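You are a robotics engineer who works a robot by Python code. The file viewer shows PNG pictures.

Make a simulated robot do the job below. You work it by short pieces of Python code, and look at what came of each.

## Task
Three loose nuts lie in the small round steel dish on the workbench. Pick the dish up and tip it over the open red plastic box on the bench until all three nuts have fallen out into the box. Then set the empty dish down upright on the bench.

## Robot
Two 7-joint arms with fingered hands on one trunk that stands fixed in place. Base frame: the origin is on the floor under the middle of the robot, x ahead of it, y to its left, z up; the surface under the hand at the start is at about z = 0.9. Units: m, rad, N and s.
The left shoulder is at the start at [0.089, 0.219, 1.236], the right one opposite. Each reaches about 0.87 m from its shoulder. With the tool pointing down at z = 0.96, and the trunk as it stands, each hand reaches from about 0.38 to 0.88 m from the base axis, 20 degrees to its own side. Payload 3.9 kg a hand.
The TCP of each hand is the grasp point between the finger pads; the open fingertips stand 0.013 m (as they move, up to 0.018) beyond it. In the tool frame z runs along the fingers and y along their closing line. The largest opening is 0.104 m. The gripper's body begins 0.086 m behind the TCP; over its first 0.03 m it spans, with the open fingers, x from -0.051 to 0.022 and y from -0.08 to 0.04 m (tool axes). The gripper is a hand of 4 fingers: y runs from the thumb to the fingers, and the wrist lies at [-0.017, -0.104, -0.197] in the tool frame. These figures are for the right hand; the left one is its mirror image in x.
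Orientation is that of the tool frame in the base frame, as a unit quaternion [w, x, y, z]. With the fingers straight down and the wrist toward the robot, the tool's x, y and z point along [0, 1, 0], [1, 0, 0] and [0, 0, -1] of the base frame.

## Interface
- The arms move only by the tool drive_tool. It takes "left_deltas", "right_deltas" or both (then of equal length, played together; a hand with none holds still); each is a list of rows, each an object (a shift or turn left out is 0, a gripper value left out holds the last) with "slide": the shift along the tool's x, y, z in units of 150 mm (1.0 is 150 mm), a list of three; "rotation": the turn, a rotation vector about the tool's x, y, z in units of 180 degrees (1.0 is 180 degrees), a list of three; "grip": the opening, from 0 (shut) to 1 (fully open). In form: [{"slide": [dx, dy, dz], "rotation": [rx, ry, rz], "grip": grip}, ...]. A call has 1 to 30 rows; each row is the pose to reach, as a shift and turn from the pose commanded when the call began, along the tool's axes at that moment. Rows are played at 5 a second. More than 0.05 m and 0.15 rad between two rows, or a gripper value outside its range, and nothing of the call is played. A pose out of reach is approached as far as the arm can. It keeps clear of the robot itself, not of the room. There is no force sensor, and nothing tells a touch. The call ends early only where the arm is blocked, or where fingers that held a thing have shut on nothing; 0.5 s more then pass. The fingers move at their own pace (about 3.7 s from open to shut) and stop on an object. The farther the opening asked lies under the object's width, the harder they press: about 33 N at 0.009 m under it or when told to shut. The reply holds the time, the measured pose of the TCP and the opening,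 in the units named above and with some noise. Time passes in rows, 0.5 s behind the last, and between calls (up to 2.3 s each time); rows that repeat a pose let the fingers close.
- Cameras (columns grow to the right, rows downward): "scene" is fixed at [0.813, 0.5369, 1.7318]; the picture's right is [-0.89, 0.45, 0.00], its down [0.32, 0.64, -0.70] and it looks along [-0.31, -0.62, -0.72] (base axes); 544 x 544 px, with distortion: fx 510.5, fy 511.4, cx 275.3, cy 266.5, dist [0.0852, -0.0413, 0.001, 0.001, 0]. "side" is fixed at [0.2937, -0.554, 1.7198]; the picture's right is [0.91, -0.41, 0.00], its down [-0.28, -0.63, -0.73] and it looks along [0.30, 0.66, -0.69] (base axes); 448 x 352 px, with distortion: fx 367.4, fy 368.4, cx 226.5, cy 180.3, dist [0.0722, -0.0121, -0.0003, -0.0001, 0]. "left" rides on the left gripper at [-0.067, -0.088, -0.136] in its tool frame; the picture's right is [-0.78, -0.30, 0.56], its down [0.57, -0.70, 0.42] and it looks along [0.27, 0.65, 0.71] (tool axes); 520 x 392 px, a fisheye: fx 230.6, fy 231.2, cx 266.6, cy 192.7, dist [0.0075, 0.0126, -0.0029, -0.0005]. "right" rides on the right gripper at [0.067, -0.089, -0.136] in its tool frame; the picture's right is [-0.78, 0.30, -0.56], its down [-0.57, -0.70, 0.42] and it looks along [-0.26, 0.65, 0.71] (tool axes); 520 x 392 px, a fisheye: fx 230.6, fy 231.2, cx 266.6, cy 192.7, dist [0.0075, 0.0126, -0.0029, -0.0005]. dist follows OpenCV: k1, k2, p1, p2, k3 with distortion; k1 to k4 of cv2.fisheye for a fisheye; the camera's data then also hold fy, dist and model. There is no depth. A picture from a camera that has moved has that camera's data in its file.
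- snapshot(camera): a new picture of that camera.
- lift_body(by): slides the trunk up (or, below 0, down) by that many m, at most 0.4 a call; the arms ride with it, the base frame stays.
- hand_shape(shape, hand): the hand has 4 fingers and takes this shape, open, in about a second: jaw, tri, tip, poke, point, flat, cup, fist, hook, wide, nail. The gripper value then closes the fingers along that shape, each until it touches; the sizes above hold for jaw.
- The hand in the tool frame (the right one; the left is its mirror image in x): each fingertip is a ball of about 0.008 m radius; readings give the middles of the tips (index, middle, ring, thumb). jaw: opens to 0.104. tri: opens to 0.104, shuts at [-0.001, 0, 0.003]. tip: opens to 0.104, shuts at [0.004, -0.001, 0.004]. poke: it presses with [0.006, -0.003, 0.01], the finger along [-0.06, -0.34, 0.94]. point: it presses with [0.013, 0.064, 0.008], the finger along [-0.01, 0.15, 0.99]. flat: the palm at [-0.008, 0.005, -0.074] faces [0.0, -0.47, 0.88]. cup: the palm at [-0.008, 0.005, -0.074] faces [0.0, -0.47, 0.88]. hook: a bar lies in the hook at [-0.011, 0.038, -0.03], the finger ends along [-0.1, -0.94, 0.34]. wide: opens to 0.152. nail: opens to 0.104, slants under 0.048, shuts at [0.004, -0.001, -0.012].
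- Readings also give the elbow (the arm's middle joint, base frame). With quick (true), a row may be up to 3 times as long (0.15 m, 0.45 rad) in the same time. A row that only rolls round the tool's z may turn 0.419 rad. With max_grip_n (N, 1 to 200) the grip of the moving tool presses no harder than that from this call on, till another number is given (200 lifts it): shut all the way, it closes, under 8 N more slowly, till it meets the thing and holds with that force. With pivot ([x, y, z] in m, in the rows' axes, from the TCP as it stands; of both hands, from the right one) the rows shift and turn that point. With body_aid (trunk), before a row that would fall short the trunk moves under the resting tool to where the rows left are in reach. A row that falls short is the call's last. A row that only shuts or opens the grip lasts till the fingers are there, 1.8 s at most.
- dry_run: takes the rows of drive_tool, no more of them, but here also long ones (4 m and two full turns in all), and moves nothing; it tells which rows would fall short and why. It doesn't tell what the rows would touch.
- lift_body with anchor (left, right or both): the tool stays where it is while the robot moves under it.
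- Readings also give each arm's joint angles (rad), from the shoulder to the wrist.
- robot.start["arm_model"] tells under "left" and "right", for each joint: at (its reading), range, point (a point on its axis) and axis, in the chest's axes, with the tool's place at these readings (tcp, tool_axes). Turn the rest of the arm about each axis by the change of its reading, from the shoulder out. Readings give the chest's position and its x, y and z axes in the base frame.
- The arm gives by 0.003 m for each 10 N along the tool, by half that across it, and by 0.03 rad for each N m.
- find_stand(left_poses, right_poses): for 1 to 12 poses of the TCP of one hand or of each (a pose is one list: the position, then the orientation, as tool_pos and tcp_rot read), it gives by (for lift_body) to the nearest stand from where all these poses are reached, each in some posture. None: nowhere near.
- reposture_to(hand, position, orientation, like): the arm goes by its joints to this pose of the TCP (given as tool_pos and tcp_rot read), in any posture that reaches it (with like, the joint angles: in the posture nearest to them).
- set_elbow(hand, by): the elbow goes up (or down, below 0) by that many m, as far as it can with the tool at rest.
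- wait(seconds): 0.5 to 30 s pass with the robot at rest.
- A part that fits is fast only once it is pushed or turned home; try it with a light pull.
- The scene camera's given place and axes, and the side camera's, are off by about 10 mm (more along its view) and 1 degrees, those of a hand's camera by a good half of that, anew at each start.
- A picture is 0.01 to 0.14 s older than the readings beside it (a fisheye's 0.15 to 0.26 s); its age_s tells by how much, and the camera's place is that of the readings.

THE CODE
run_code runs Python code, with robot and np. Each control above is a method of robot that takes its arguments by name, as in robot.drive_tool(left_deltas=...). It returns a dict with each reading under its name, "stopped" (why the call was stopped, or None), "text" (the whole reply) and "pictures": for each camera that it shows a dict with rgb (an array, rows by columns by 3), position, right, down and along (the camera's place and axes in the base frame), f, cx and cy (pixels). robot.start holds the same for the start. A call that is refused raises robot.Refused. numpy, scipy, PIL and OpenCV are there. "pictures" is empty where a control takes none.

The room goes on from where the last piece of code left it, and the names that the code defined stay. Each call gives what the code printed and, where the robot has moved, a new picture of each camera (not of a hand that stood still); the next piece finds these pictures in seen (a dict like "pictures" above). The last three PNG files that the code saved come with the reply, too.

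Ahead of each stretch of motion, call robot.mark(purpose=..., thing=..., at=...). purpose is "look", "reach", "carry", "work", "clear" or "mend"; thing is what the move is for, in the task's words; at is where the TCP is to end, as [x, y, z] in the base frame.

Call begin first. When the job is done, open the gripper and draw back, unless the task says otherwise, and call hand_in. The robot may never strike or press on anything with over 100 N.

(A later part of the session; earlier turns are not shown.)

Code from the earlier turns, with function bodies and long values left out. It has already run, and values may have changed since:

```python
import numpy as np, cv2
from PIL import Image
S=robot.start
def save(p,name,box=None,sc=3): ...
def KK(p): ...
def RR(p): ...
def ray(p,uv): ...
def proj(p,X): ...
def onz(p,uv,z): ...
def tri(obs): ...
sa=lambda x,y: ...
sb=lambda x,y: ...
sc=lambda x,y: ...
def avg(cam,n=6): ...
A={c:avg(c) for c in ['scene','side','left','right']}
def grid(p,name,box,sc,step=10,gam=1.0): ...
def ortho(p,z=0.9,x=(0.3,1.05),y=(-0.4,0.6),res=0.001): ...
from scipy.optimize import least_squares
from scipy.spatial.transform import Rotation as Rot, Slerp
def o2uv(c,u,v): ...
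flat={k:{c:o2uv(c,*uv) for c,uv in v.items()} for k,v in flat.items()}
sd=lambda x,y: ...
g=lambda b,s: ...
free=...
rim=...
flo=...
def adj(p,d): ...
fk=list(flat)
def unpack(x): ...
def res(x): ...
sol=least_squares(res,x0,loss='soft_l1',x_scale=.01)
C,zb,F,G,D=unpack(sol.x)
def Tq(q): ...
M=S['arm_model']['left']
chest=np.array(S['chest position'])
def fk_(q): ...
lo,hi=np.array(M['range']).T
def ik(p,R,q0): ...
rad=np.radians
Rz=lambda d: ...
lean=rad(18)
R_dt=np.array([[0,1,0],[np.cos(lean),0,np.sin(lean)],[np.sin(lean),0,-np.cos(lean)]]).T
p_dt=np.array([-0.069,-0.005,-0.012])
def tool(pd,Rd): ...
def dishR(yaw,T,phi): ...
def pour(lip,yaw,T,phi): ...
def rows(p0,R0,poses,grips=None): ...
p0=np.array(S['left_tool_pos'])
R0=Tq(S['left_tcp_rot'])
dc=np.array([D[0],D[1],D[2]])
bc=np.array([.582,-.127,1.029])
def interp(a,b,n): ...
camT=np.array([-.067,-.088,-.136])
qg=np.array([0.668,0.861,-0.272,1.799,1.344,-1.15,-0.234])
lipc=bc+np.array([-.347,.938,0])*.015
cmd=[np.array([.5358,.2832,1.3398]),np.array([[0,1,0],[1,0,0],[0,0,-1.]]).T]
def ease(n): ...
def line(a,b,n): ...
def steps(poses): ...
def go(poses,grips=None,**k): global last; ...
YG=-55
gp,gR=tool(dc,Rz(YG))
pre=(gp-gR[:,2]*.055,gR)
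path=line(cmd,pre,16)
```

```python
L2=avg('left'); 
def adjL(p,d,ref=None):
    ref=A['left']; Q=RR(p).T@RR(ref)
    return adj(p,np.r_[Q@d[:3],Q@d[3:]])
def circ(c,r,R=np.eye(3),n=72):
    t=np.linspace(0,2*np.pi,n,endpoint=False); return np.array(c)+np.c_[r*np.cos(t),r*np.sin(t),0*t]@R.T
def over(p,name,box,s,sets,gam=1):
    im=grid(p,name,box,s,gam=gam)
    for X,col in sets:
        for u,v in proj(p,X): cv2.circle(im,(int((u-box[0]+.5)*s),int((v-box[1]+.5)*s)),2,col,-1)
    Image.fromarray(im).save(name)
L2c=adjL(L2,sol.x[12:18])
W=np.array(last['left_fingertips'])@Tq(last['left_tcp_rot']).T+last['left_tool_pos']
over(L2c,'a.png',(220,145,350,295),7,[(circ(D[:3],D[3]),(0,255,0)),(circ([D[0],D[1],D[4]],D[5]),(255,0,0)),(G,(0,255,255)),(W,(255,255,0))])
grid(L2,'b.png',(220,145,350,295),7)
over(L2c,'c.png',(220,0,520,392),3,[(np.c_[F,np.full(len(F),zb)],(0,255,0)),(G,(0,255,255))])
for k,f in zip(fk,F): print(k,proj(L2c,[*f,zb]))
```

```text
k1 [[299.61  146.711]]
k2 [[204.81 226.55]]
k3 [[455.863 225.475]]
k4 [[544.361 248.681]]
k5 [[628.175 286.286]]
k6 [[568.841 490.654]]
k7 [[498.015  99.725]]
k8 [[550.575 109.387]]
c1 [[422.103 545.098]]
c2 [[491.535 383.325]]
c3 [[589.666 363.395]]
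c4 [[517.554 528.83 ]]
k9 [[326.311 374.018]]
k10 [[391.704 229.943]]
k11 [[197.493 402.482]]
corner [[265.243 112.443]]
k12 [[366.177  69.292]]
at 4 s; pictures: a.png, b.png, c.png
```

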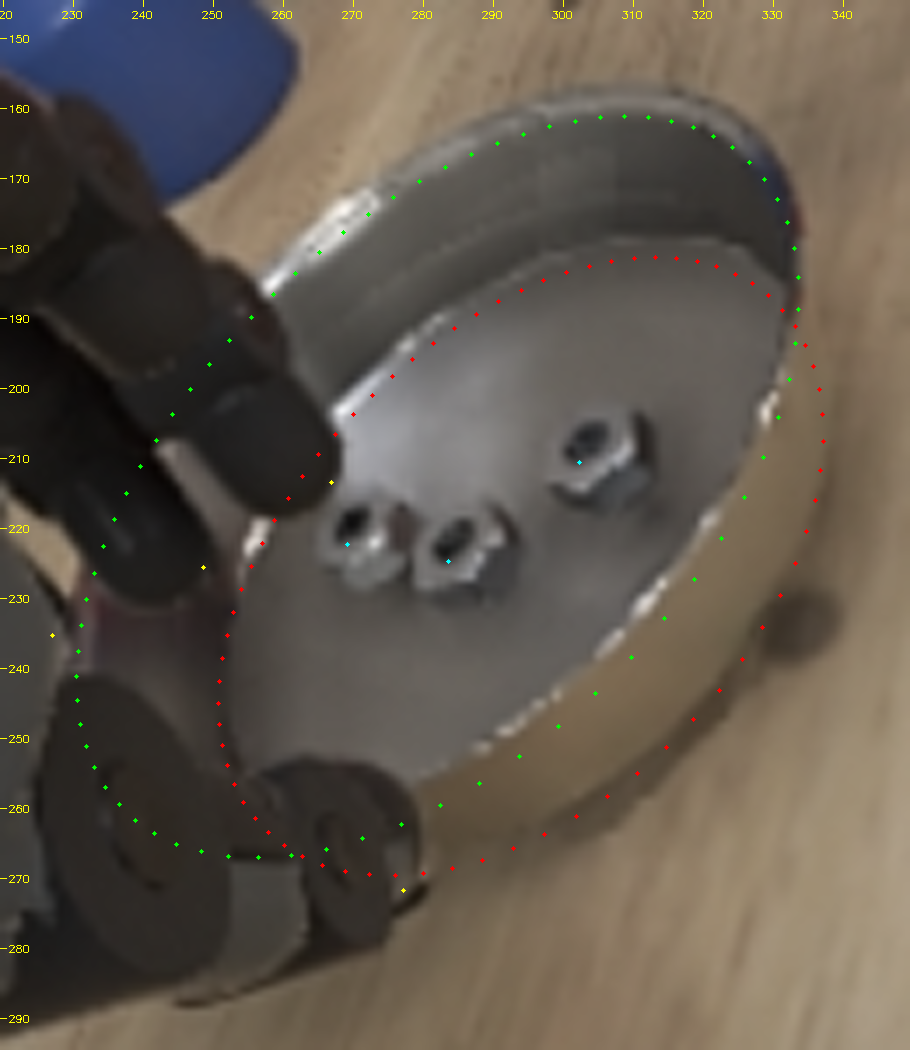

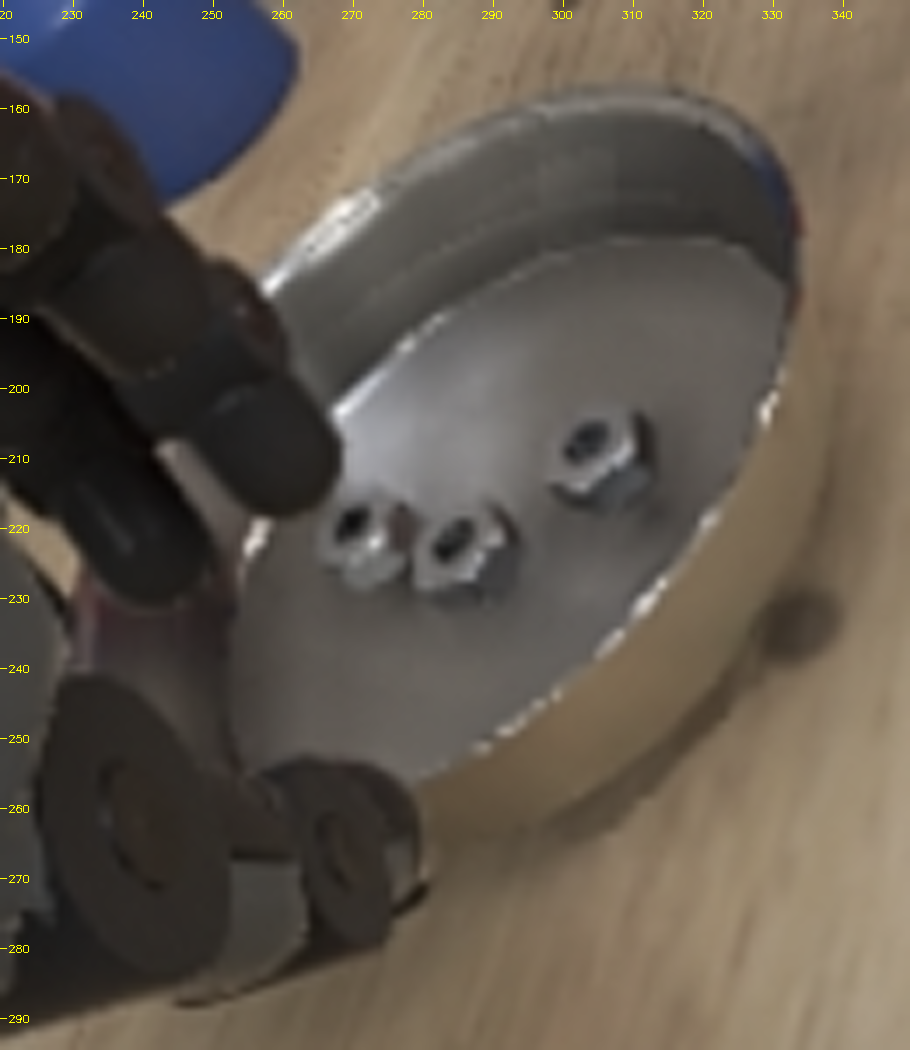

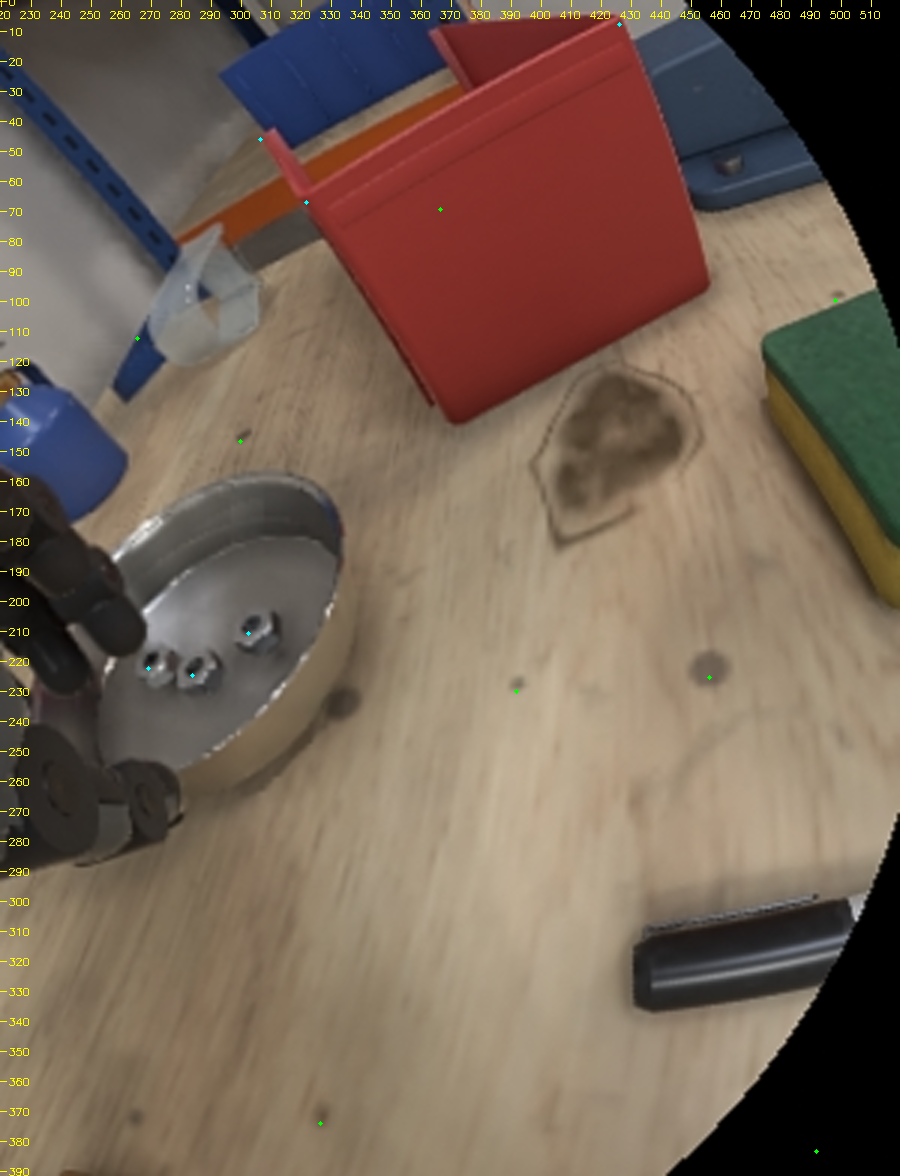

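```python
A['L2']=L2
gl=g((220,145),7); gm=g((220,0),3)
flat['k1']['L2']=gm(243,434); flat['k3']['L2']=gm(710,668); flat['k7']['L2']=gm(838,294); flat['k9']['L2']=gm(322,1114); flat['k10']['L2']=gm(517,683)
free['n1']['L2']=gl(351,523); free['n2']['L2']=gl(453,538); free['n3']['L2']=gl(586,441)
free['FL']['L2']=gm(313,196); free['NL']['L2']=gm(622,18); free['FR']['L2']=gm(265,133)
rim['L2']=[gl(*q) for q in [(275,280),(350,213),(450,148),(540,110),(640,97),(720,118),(775,170),(797,230),(790,340),(768,410),(710,517),(648,602),(608,648),(555,693),(510,730),(483,748),(84,640)]]
flo['L2']=[gl(*q) for q in [(342,408),(405,350),(440,320),(520,275),(600,245),(680,236),(740,250),(780,280),(255,540),(228,680),(236,750)]]
cams=['scene','side','left','right']
def unpack(x):
    C={c:adj(A[c],x[6*i:6*i+6]) for i,c in enumerate(cams)}; z=x[24]; C['L2']=adjL(L2,x[12:18])
    F=x[25:25+2*len(fk)].reshape(-1,2); G=x[25+2*len(fk):-6].reshape(-1,3); return C,z,F,G,x[-6:]
sol2=least_squares(res,sol.x,loss='soft_l1',x_scale=.01)
def rep(s):
    C,zb,F,G,D=unpack(s.x);print(s.cost,np.abs(s.fun).max()); print(s.x[:24].reshape(4,6)*1000); print('bench',zb,'dish',D*1000); print(G*1000); print(proj(C['L2'],W))
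    print('sd',1000*np.sqrt(np.diag(np.linalg.inv(s.jac.T@s.jac)))[[12,13,14,24,-6,-5,-4]])
rep(sol2)
print('nominal',proj(L2,W))
tipobs=np.array([gl(283,462),gl(155,550)])
def res3(x):
    C=unpack(x)[0]; return np.r_[res(x),((proj(C['L2'],W[:2])-tipobs)/1.5).ravel()]
sol3=least_squares(res3,sol2.x,loss='soft_l1',x_scale=.01); rep(sol3); print(tipobs)
W0={h:np.array(S[h+'_fingertips'])@Tq(S[h+'_tcp_rot']).T+S[h+'_tool_pos'] for h in ['left','right']}
def cmpv(c,Wp,name,box,s,gam=.6,p=None):
    im=grid(p or A[c],name,box,s,gam=gam)
    for cam,col in [(A[c],(255,0,0)),(unpack(sol2.x)[0][c],(0,255,0)),(unpack(sol3.x)[0][c],(0,255,255))]:
        for (u,v),w in zip(proj(cam,Wp),Wp): cv2.circle(im,(int((u-box[0]+.5)*s),int((v-box[1]+.5)*s)),int(s*.008*cam['f']/np.linalg.norm(w-cam['position'])),col,1)
    Image.fromarray(im).save(name)
cmpv('left',W0['left'],'a.png',(180,140,330,345),5)
cmpv('scene',W0['left'],'b.png',(330,240,480,360),6)
cmpv('right',W0['right'],'c.png',(210,140,350,335),5)
```

```text
37.20474295336068 2.407412838828221
[[ -6.94    0.707  -4.503  -7.12   12.619  26.482]
 [-10.226  -2.666   0.622  -2.452   2.942  -1.086]
 [ -2.639  -1.069  -0.183   8.409  -0.647  -0.986]
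 [ -2.679   2.005   1.521   4.468  -2.548   3.996]]
bench 0.9069256019910906 dish [695.3   121.383 946.385  73.078 919.236  63.002]
[[ 719.535  126.644  929.044]
 [ 692.325  132.843  929.435]
 [ 671.146  115.84   928.923]
 [ 606.279    5.671 1028.608]
 [ 470.737  -43.777 1029.623]
 [ 685.319 -207.461 1031.53 ]]
[[265.977 209.075]
 [248.073 221.056]
 [226.884 230.75 ]
 [275.699 265.683]]
sd [1.528 1.544 2.7   2.781 1.051 1.648 2.724]
nominal [[266.603 211.172]
 [248.386 223.098]
 [226.892 232.723]
 [276.418 268.574]]
40.626371483258 2.1247165684657077
[[ -6.338  -2.398  -9.224  -7.764  13.224  23.372]
 [-12.323  -3.996  -1.127  -3.976   4.273  -3.495]
 [ -1.72   -3.255  -3.932   8.018   2.027  -4.067]
 [ -3.797   0.277  -1.607   3.069  -1.101   1.581]]
bench 0.9030070042629187 dish [694.194 118.303 942.474  73.004 915.209  63.005]
[[ 718.422  123.496  925.143]
 [ 691.248  129.763  925.554]
 [ 670.023  112.821  925.033]
 [ 604.966    3.013 1024.802]
 [ 469.38   -46.097 1025.774]
 [ 683.482 -210.36  1027.544]]
[[260.953 209.657]
 [243.03  221.796]
 [221.777 231.603]
 [270.363 267.219]]
sd [1.155 1.241 1.565 1.447 0.941 1.287 1.414]
[[260.    210.571]
 [241.714 223.143]]
at 4 s; pictures: a.png, b.png, c.png
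```

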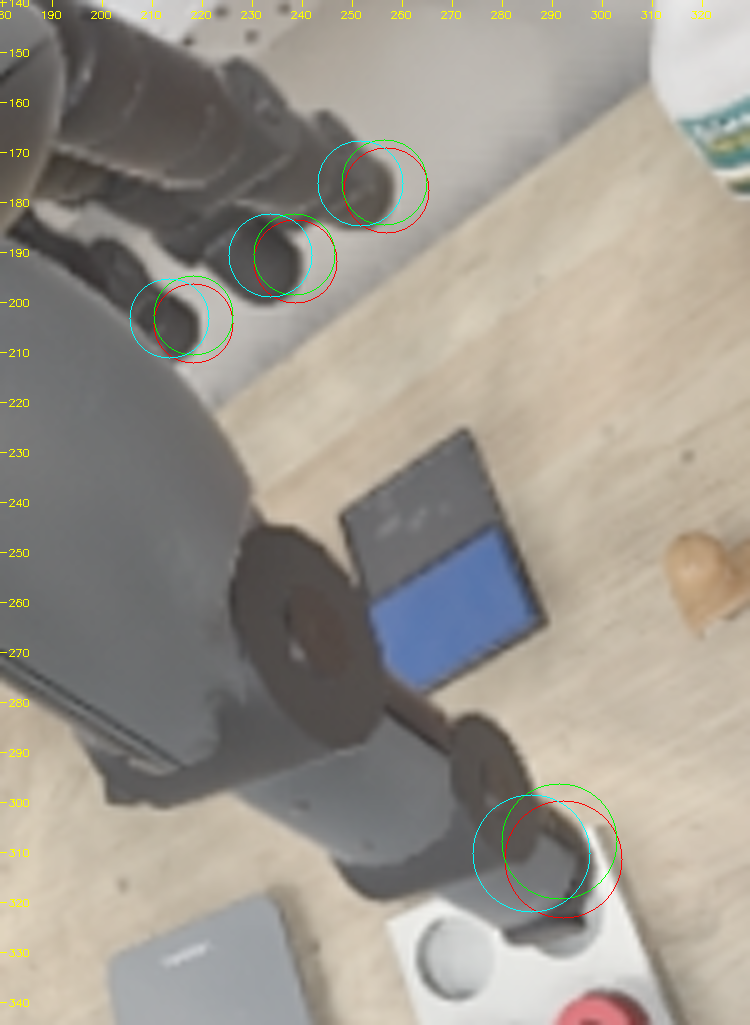

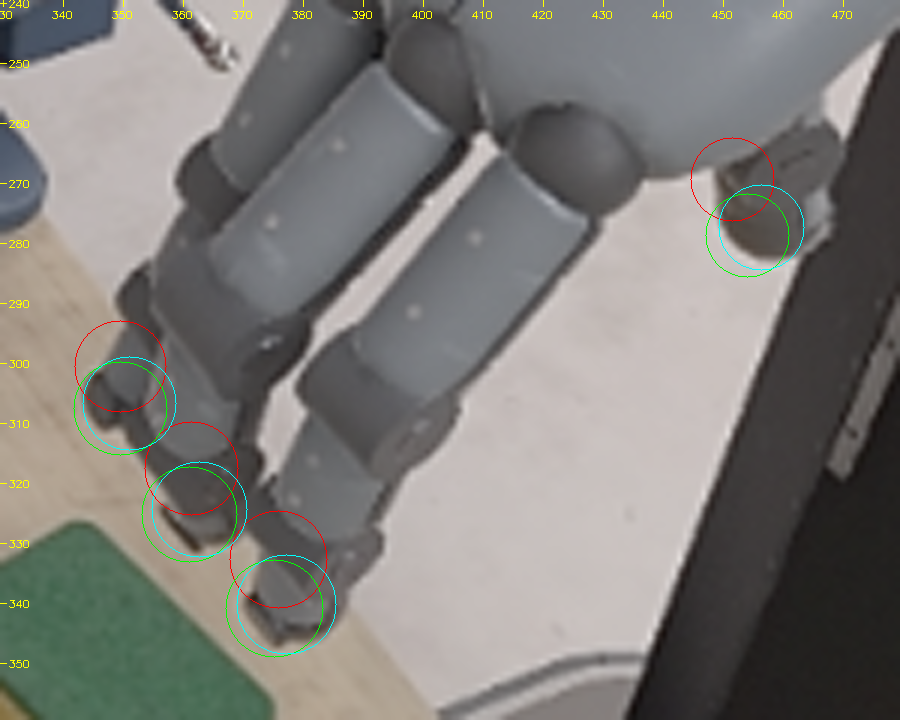

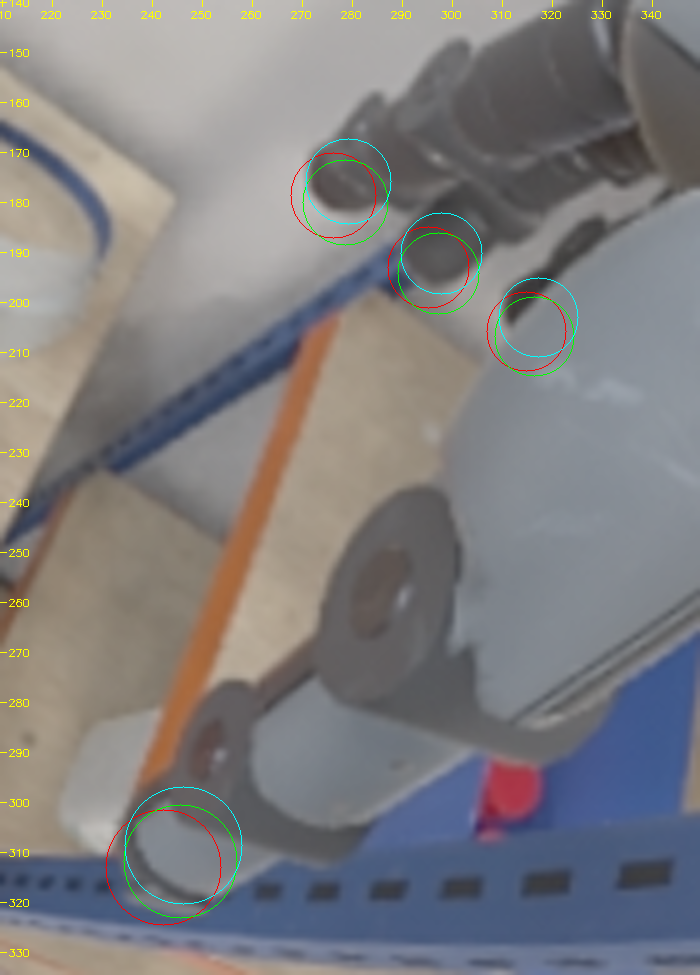

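```python
C,zb,F,G,D=unpack(sol3.x); dL=sol3.x[12:18]
dc=np.array([D[0],D[1],D[2]-.0005])
p_dt=np.array([-0.0677,-0.009,-0.0128])
gp,gR=tool(dc,Rz(YG)); print(gp)
robot.mark(purpose='reach',thing='small round steel dish',at=list(map(float,gp)))
path=line(cmd,(gp,gR),7)
r=go(path+[path[-1]],[.32]*7+[0])
L3=avg('left',3); L3c=adjL(L3,dL)
over(L3c,'a.png',(200,110,360,280),6,[(circ(D[:3],D[3]),(0,255,0)),(circ([D[0],D[1],D[4]],D[5]),(255,0,0)),(G,(0,255,255))],gam=.7)
s3=dict(C['scene'],rgb=avg('scene',3)['rgb'])
over(s3,'b.png',(165,360,315,480),6,[(circ(D[:3],D[3]),(0,255,0)),(G,(0,255,255))],gam=.7)
```

```text
[0.648 0.169 0.929]
stopped None t 7.5 pos [0.6483, 0.1667, 0.9293] err [ 0.    -0.002  0.   ] rot err [ 0.002 -0.004 -0.003] w 0.0009
[[-0.0076, 0.01, 0.0034], [0.0107, 0.0079, 0.0039], [0.0304, 0.0116, 0.0002], [0.0004, -0.0058, 0.0018]] [0.515, 0.796, -0.426, 1.637, 1.414, -0.915, -0.581] [0.2309, 0.4066, 1.0603] [-0.0001, -0.0006, 1.2246]
at 7 s; pictures: scene, left, side, a.png, b.png
```

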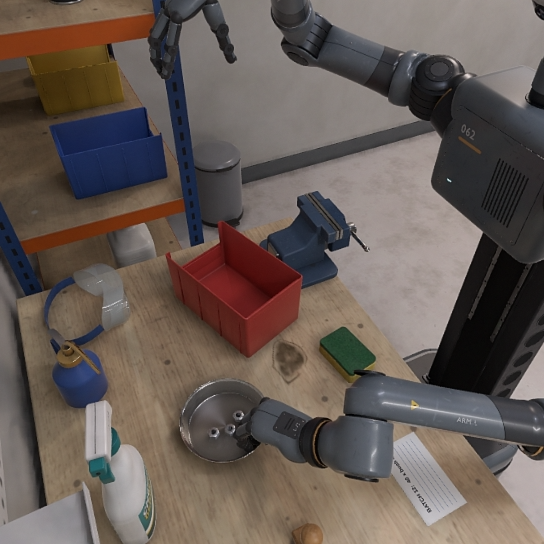

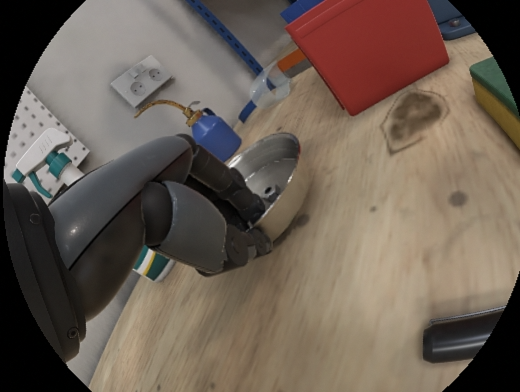

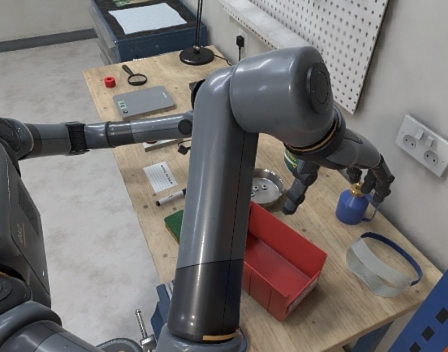

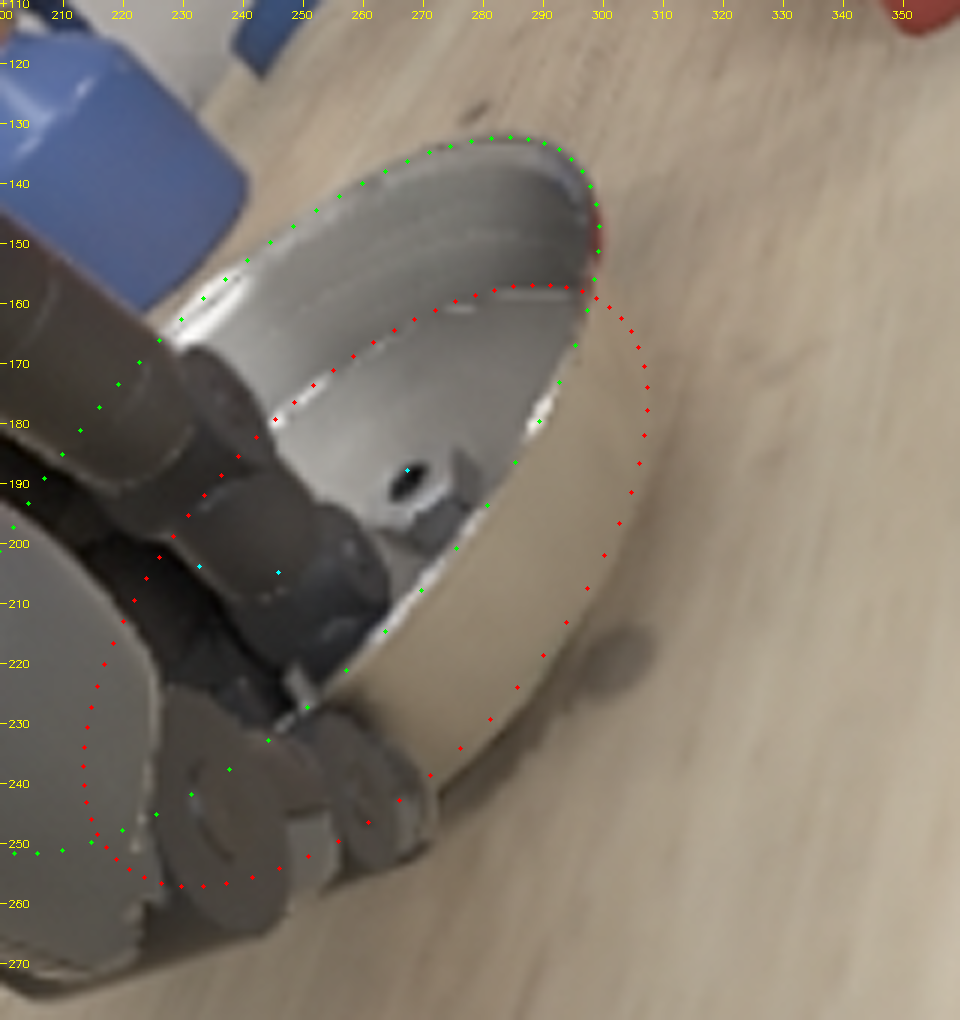

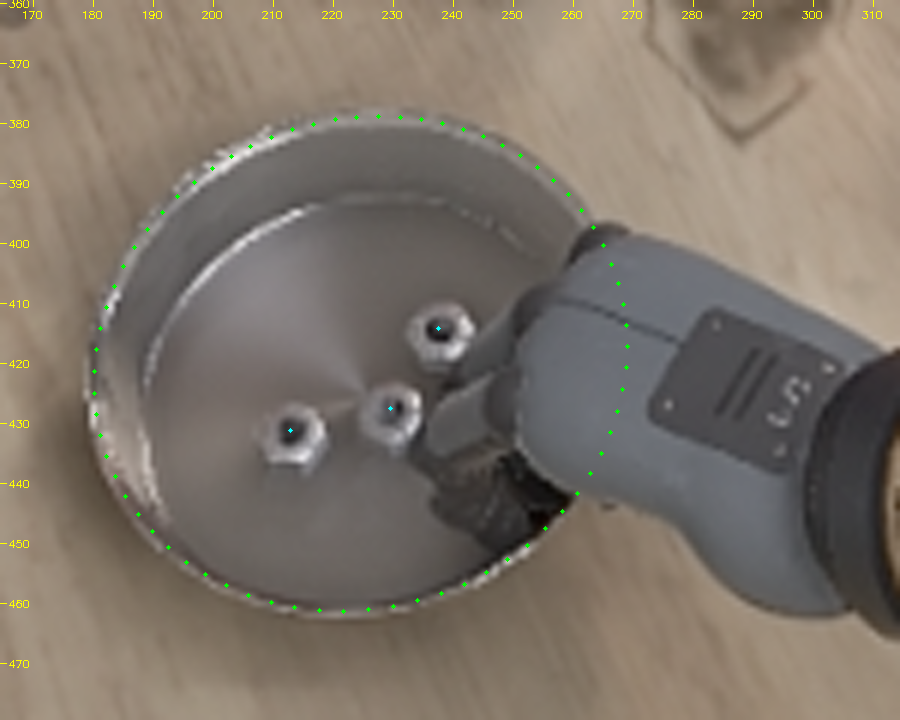

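```python
up=(gp+[0,0,.07],gR)
robot.mark(purpose='carry',thing='small round steel dish',at=list(map(float,up[0])))
r=go(line(cmd,up,6))
def dishpose(p,R): 
    Rd=R@R_dt.T; return np.array(p)-Rd@p_dt,Rd
def dishsets(pd,Rd): return [(circ(pd,.073,Rd),(0,255,0)),(circ(pd-Rd[:,2]*.027,.063,Rd),(255,0,0))]
def check(sbox=(165,330,315,480),ss=6):
    global L3c,s3
    pd,Rd=dishpose(last['left_tool_pos'],Tq(last['left_tcp_rot']))
    L3c=adjL(avg('left',3),dL); over(L3c,'a.png',(200,110,360,280),6,dishsets(pd,Rd),gam=.7)
    s3=dict(C['scene'],rgb=avg('scene',3)['rgb']); over(s3,'b.png',sbox,ss,dishsets(pd,Rd),gam=.7)
check()
```

```text
stopped None t 8.9 pos [0.6501, 0.1681, 0.9989] err [ 0.002 -0.    -0.   ] rot err [0.006 0.002 0.   ] w 0.0005
[[-0.0082, 0.0123, 0.0037], [0.0109, 0.0079, 0.0043], [0.0315, 0.0134, 0.0001], [0.0001, -0.0027, 0.0012]] [0.583, 0.857, -0.379, 1.719, 1.426, -1.009, -0.456] [0.2439, 0.4177, 1.0813] [0.0003, -0.0005, 1.2247]
at 9 s; pictures: scene, left, side, a.png, b.png
```

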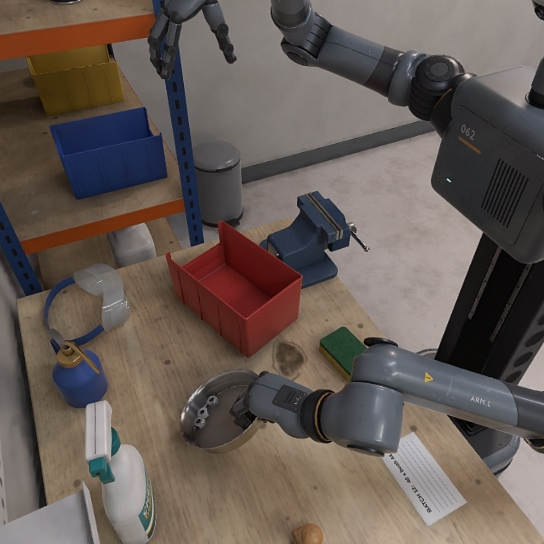

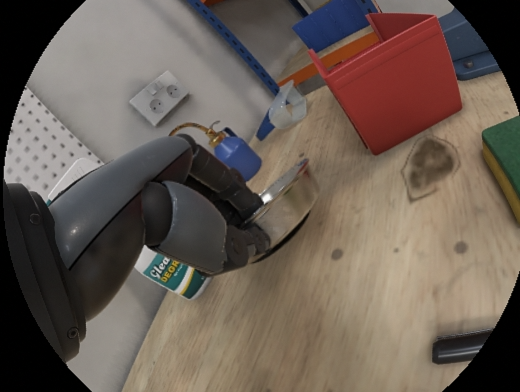

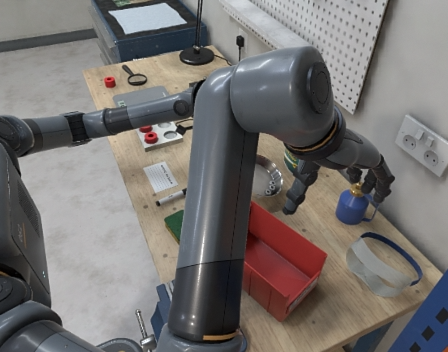

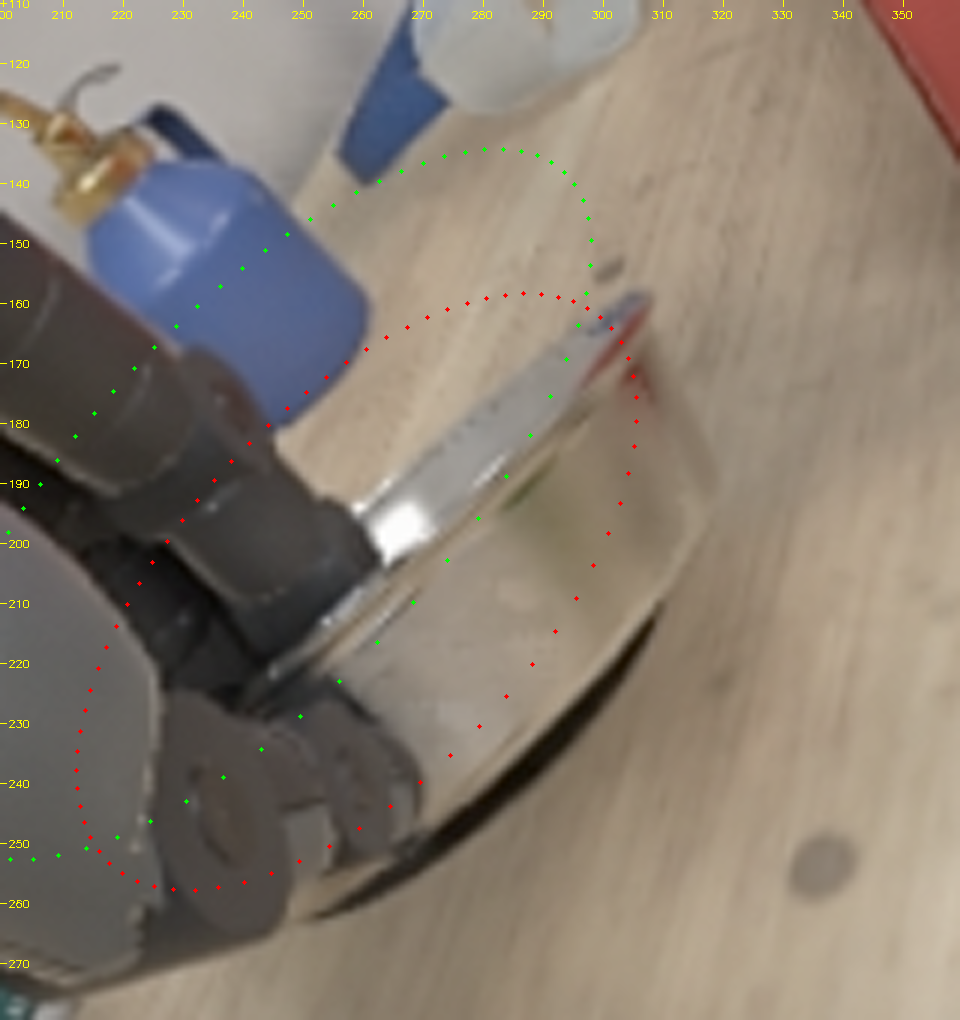

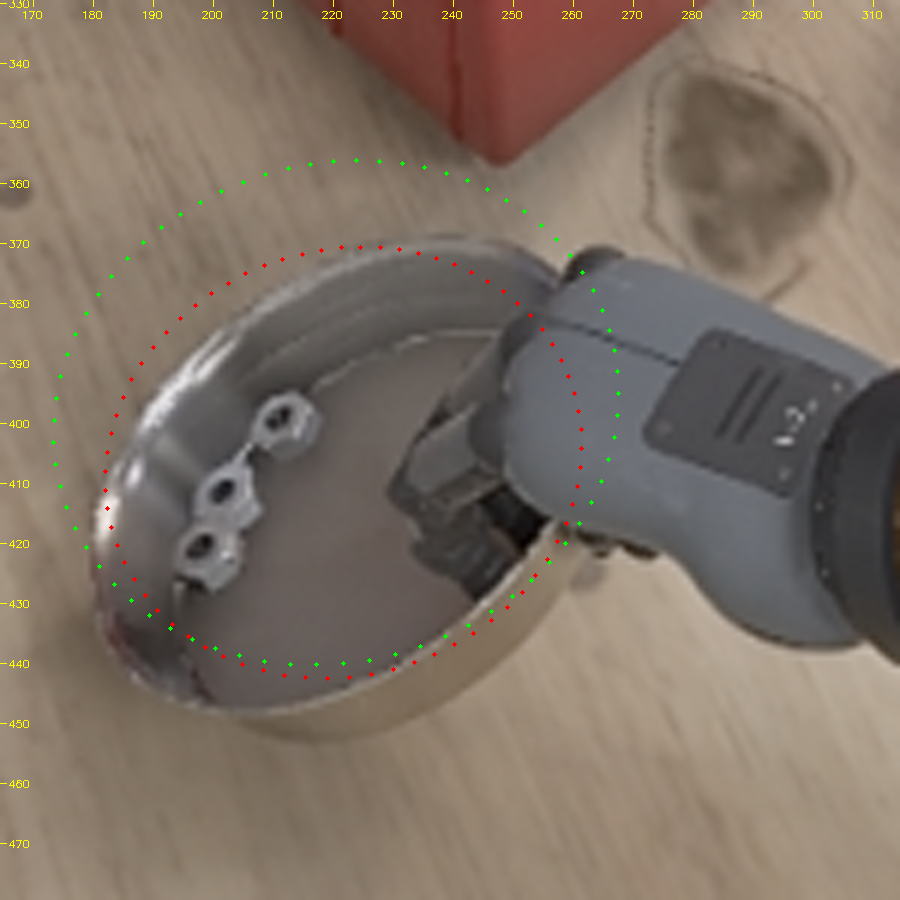

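```python
def fitdish(obs,pd,Rd):
    def f(x):
        R=Rd@Rot.from_rotvec([x[3],x[4],0]).as_matrix(); p=pd+x[:3]; r=[]
        for cam,kind,uv in obs:
            X=circ(p,.073,R,360) if kind=='rim' else circ(p-R[:,2]*.027,.063,R,360)
            q=proj(cam,X); q2=np.roll(q,-1,0); e=q2-q
            for u in np.array(uv):
                t=np.clip(((u-q)*e).sum(1)/(e*e).sum(1),0,1); r.append(np.linalg.norm(q+e*t[:,None]-u,axis=1).min())
        return np.array(r)
    s=least_squares(f,np.zeros(5),x_scale=[.01,.01,.01,.1,.1],loss='soft_l1')
    print('rms',np.sqrt((s.fun**2).mean()))
    return pd+s.x[:3],Rd@Rot.from_rotvec([s.x[3],s.x[4],0]).as_matrix()
g1=g((200,110),6); g2=g((165,330),6)
obs=[(L3c,'rim',[g1(*q) for q in [(360,510),(450,432),(540,360),(610,310),(645,298),(620,355),(560,420),(490,480),(410,555),(325,622),(260,685)]]),
(s3,'rim',[g2(*q) for q in [(520,258),(440,243),(350,260),(260,305),(190,372),(140,435),(103,520),(102,610),(140,675),(220,710),(320,703),(410,662),(490,595),(540,535)]]),
(s3,'flo',[g2(*q) for q in [(480,333),(410,342),(350,367),(178,590),(185,660)]])]
Rd0=Rz(YG)@Rot.from_rotvec([0,rad(25),0]).as_matrix()
pd,Rd=fitdish(obs,cmd[0]-Rd0@p_dt,Rd0)
print(pd,Rd[:,2],np.degrees(np.arccos(Rd[2,2])),np.degrees(Rot.from_matrix(Rz(YG).T@Rd).as_rotvec()))
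print('TCP in dish',Rd.T@(cmd[0]-pd))
print('lowest floor',circ(pd-Rd[:,2]*.029,.064,Rd)[:,2].min(),'base',circ(pd-Rd[:,2]*.040,.05,Rd)[:,2].min())
Wt=np.array(last['left_fingertips'])@cmd[1].T+cmd[0]; Wd=(Wt-pd)@Rd; print(Wd,np.hypot(Wd[:,0],Wd[:,1]))
over(L3c,'a.png',(200,110,360,280),6,dishsets(pd,Rd)+[(circ(pd-Rd[:,2]*.040,.05,Rd),(0,255,255))],gam=.7); over(s3,'b.png',(165,330,315,480),6,dishsets(pd,Rd),gam=.7)
```

```text
rms 0.4352557346091464
[0.697 0.121 0.984] [ 0.28  -0.32   0.905] 25.15140824174118 [-2.605 25.016  0.577]
TCP in dish [-0.068 -0.012 -0.016]
lowest floor 0.9307242007045414 base 0.9267169151941477
[[-0.056 -0.021 -0.01 ]
 [-0.059 -0.002 -0.013]
 [-0.058  0.019 -0.005]
 [-0.069 -0.012 -0.018]] [0.06  0.059 0.061 0.07 ]
at 9 s; pictures: a.png, b.png
```

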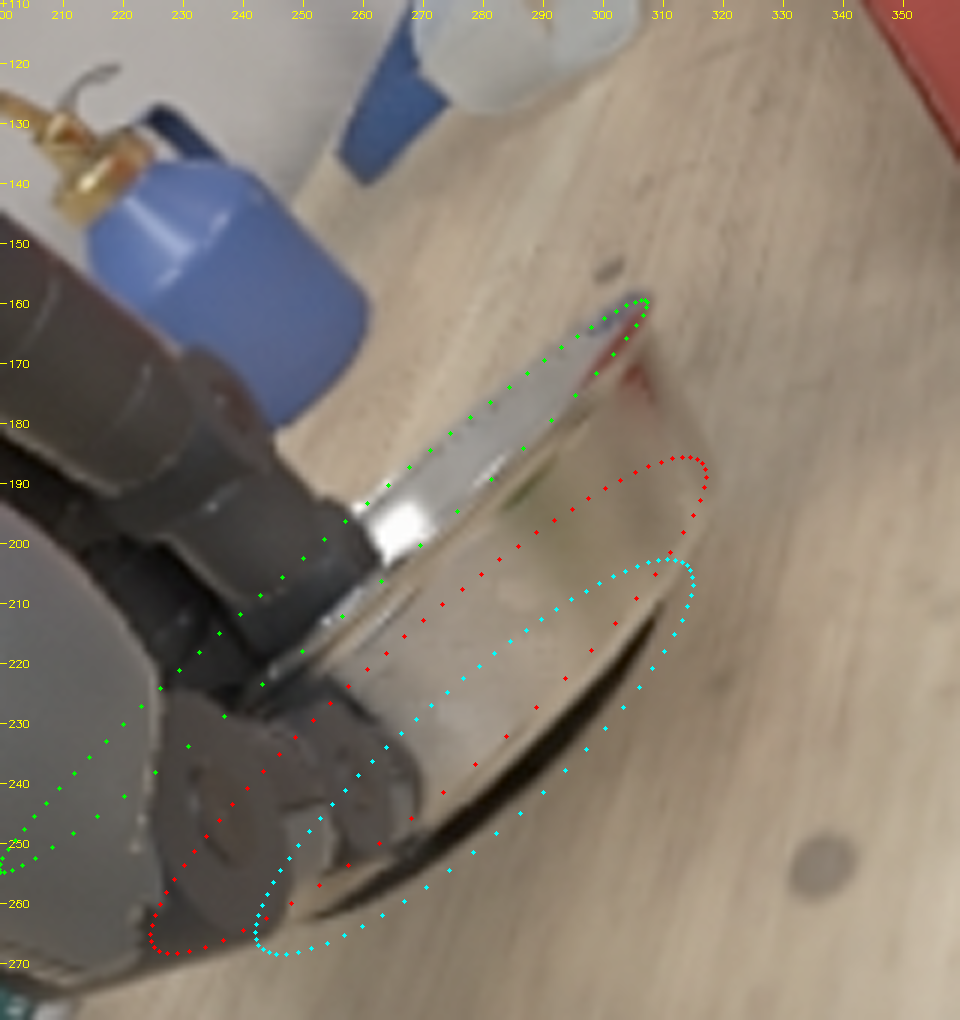

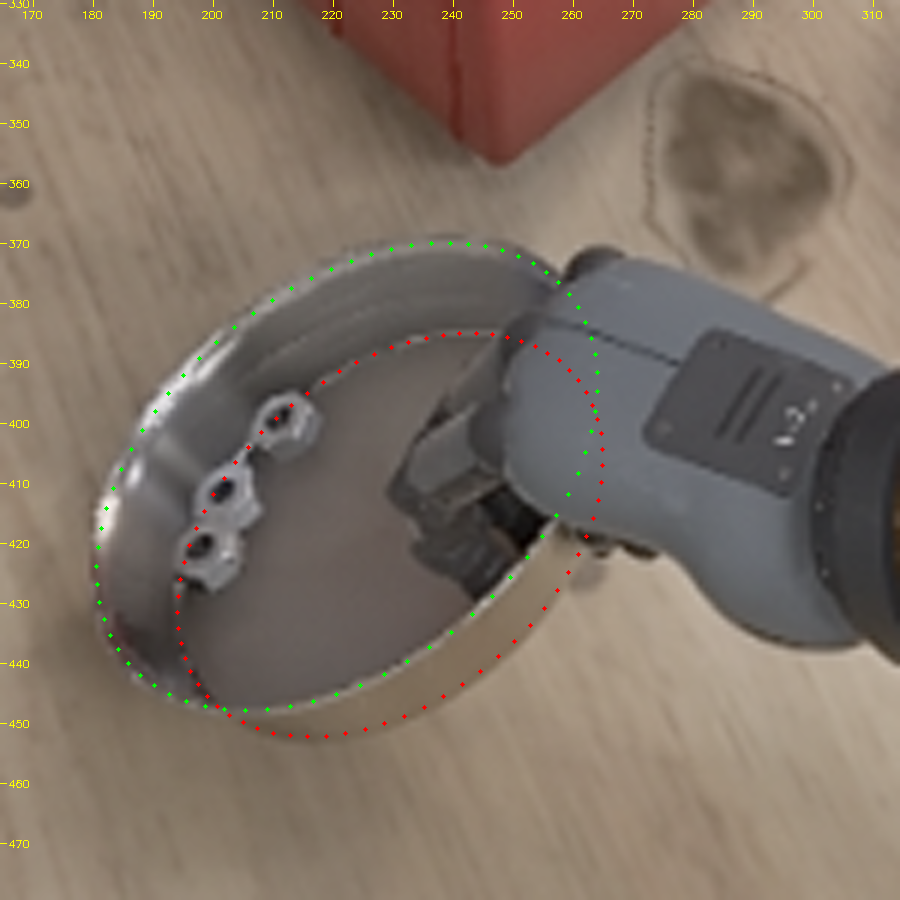

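```python
FL,NL,FR=G[3],G[4],G[5]; bc=(NL+FR)/2; bc[2]=1.026
bu=(FR-FL)*[1,1,0]; BL=np.linalg.norm(bu); bu/=BL; bv=np.array([-bu[1],bu[0],0]); BW=abs((FL-NL)@bv); print(bc,bu,bv,BL,BW)
def held(p,R,sag,pt=np.array([-.068,-.011,-.015])):
    Rd=R@R_dt.T@Rot.from_rotvec([0,rad(sag),0]).as_matrix(); return p-Rd@pt,Rd
def dpts(pd,Rd): return np.vstack([circ(pd-Rd[:,2]*h,r_,Rd) for h,r_ in [(0,.074),(.014,.069),(.029,.064),(.029,.055),(.04,.045),(.04,.03),(.04,.01)]])
def boxd(X):
    u=np.abs((X-bc)@bu)-BL/2; v=np.abs((X-bc)@bv)-BW/2
    dh=np.where((u<0)&(v<0),np.minimum(-u,-v),np.hypot(np.maximum(u,0),np.maximum(v,0)))
    return np.hypot(dh,np.maximum(X[:,2]-bc[2],0)).min()
def lipof(pd,Rd):
    X=circ(pd,.073,Rd,360); return X[X[:,2].argmin()]
hb=np.array([[x,y,z] for x in np.linspace(-.027,.051,4) for z,ys in [(0,(-.02,.02)),(-.03,(-.045,.04)),(-.06,(-.06,.05)),(-.09,(-.08,.045)),(-.12,(-.09,.03))] for y in np.linspace(*ys,5)])
def inbox(X): return np.array([(X-bc)@bu,(X-bc)@bv,X[2]-bc[2]])
def handR(yaw,T,phi): return dishR(yaw,T,phi)[0]@R_dt
def pourpose(T,yaw=-66,phi=-72):
    R=handR(yaw,T,phi)
    u=np.interp(T,[0,60,115],[-.095,-.095,-.09]); v=np.interp(T,[0,30,60,90,115],[.02,.035,.04,.015,-.005]); z=np.interp(T,[0,30,60,90,115],[.097,.1,.095,.078,.07])
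    return bc+bu*u+bv*v+[0,0,z],R
q=np.array(last['left_joint angles'])
for T in [0,15,30,45,60,75,90,100,110,120]:
    p,R=pourpose(T); q,e=ik(p,R,q); pts=fk_(q)[2]
    print(T,q,'wr',pts[5],'cam',p+R@camT,'hand %.3f cam %.3f'%(boxd(hb@R.T+p),boxd((p+R@camT)[None])))
    for sag in [30,15,0]:
        a,b=held(p,R,sag); print('     sag',sag,'tilt %.0f'%np.degrees(np.arccos(b[2,2])),'lip',inbox(lipof(a,b)),'clr %.3f'%boxd(dpts(a,b)),'n',np.array([b[:,2]@bu,b[:,2]@bv]))
print(robot.dry_run(left_deltas=rows(cmd[0],cmd[1],[(cmd[0]+[0,0,.12],cmd[1])]+[pourpose(T) for T in range(0,126,10)]))['text'])
```

```text
[ 0.576 -0.128  1.026] [ 0.345 -0.938  0.   ] [0.938 0.345 0.   ] 0.2273598463567965 0.14420435493777567
0 [ 0.867  0.675 -0.544  1.995  1.239 -1.162  0.002] wr [0.513 0.121 1.278] cam [0.45  0.055 1.225] hand 0.091 cam 0.224
     sag 30 tilt 30 lip [0.034 0.04  0.039] clr 0.023 n [0.499 0.033]
     sag 15 tilt 15 lip [0.044 0.04  0.075] clr 0.047 n [0.258 0.017]
     sag 0 tilt 0 lip [0.045 0.04  0.112] clr 0.072 n [-0.  0.]
15 [ 0.93   0.7   -0.644  2.049  1.05  -1.195 -0.014] wr [0.488 0.095 1.291] cam [0.438 0.041 1.217] hand 0.087 cam 0.212
     sag 30 tilt 37 lip [0.024 0.032 0.031] clr 0.019 n [ 0.58 -0.17]
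     sag 15 tilt 24 lip [0.03  0.01  0.063] clr 0.044 n [ 0.35  -0.212]
     sag 0 tilt 15 lip [-0.    -0.026  0.091] clr 0.071 n [ 0.096 -0.24 ]
30 [ 0.988  0.713 -0.758  2.092  0.845 -1.234 -0.036] wr [0.463 0.068 1.293] cam [0.429 0.029 1.202] hand 0.085 cam 0.196
     sag 30 tilt 48 lip [0.009 0.038 0.023] clr 0.013 n [ 0.652 -0.35 ]
     sag 15 tilt 37 lip [0.014 0.013 0.048] clr 0.037 n [ 0.434 -0.421]
     sag 0 tilt 30 lip [-0.002 -0.014  0.071] clr 0.061 n [ 0.186 -0.464]
45 [ 1.03   0.714 -0.893  2.131  0.613 -1.279 -0.055] wr [0.434 0.041 1.279] cam [0.418 0.018 1.178] hand 0.079 cam 0.173
     sag 30 tilt 60 lip [-0.006  0.049  0.012] clr 0.006 n [ 0.709 -0.493]
     sag 15 tilt 51 lip [0.001 0.023 0.031] clr 0.025 n [ 0.503 -0.595]
     sag 0 tilt 45 lip [-0.006 -0.002  0.049] clr 0.048 n [ 0.263 -0.657]
60 [ 1.069  0.706 -1.041  2.143  0.374 -1.326 -0.085] wr [0.408 0.016 1.255] cam [0.412 0.011 1.151] hand 0.074 cam 0.149
     sag 30 tilt 73 lip [-0.021  0.063  0.006] clr 0.006 n [ 0.749 -0.592]
     sag 15 tilt 66 lip [-0.011  0.039  0.017] clr 0.015 n [ 0.554 -0.722]
     sag 0 tilt 60 lip [-0.011  0.014  0.03 ] clr 0.033 n [ 0.322 -0.804]
75 [ 1.1    0.672 -1.218  2.146  0.108 -1.403 -0.102] wr [ 0.373 -0.01   1.216] cam [0.398 0.003 1.115] hand 0.063 cam 0.124
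     sag 30 tilt 86 lip [-0.034  0.065 -0.001] clr 0.000 n [ 0.767 -0.637]
     sag 15 tilt 80 lip [-0.022  0.043  0.003] clr 0.007 n [ 0.583 -0.794]
     sag 0 tilt 75 lip [-0.017  0.019  0.01 ] clr 0.021 n [ 0.359 -0.897]
90 [ 1.133  0.627 -1.395  2.107 -0.136 -1.482 -0.136] wr [ 0.345 -0.031  1.169] cam [ 0.389 -0.001  1.079] hand 0.048 cam 0.107
     sag 30 tilt 99 lip [-0.047  0.067 -0.004] clr 0.001 n [ 0.763 -0.628]
     sag 15 tilt 95 lip [-0.033  0.048 -0.006] clr 0.003 n [ 0.587 -0.805]
     sag 0 tilt 90 lip [-0.023  0.026 -0.006] clr 0.013 n [ 0.371 -0.929]
100 [ 1.157  0.594 -1.501  2.064 -0.277 -1.532 -0.17 ] wr [ 0.331 -0.04   1.138] cam [ 0.386 -0.     1.059] hand 0.028 cam 0.101
     sag 30 tilt 108 lip [-0.055  0.067 -0.001] clr 0.001 n [ 0.748 -0.59 ]
     sag 15 tilt 104 lip [-0.039  0.052 -0.006] clr 0.002 n [ 0.577 -0.779]
     sag 0 tilt 100 lip [-0.028  0.032 -0.01 ] clr 0.011 n [ 0.366 -0.914]
110 [ 1.178  0.561 -1.6    2.009 -0.407 -1.579 -0.21 ] wr [ 0.321 -0.047  1.106] cam [0.385 0.002 1.039] hand 0.010 cam 0.098
     sag 30 tilt 116 lip [-0.063  0.064  0.004] clr 0.004 n [ 0.724 -0.53 ]
     sag 15 tilt 114 lip [-0.046  0.054 -0.004] clr 0.002 n [ 0.555 -0.726]
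     sag 0 tilt 110 lip [-0.033  0.038 -0.012] clr 0.011 n [ 0.349 -0.873]
120 [ 1.199  0.537 -1.686  1.945 -0.521 -1.609 -0.256] wr [ 0.318 -0.048  1.075] cam [0.39  0.008 1.023] hand 0.003 cam 0.096
     sag 30 tilt 125 lip [-0.071  0.064  0.012] clr 0.011 n [ 0.691 -0.448]
     sag 15 tilt 124 lip [-0.054  0.06   0.001] clr 0.003 n [ 0.524 -0.648]
     sag 0 tilt 120 lip [-0.037  0.047 -0.01 ] clr 0.010 n [ 0.322 -0.804]
every row is in reach
left fingertips at the last pose, as now bent (base frame): [[0.552, -0.049, 1.087], [0.548, -0.057, 1.104], [0.544, -0.072, 1.117], [0.541, -0.043, 1.098]]
at 9 s; pictures: scene, side
```

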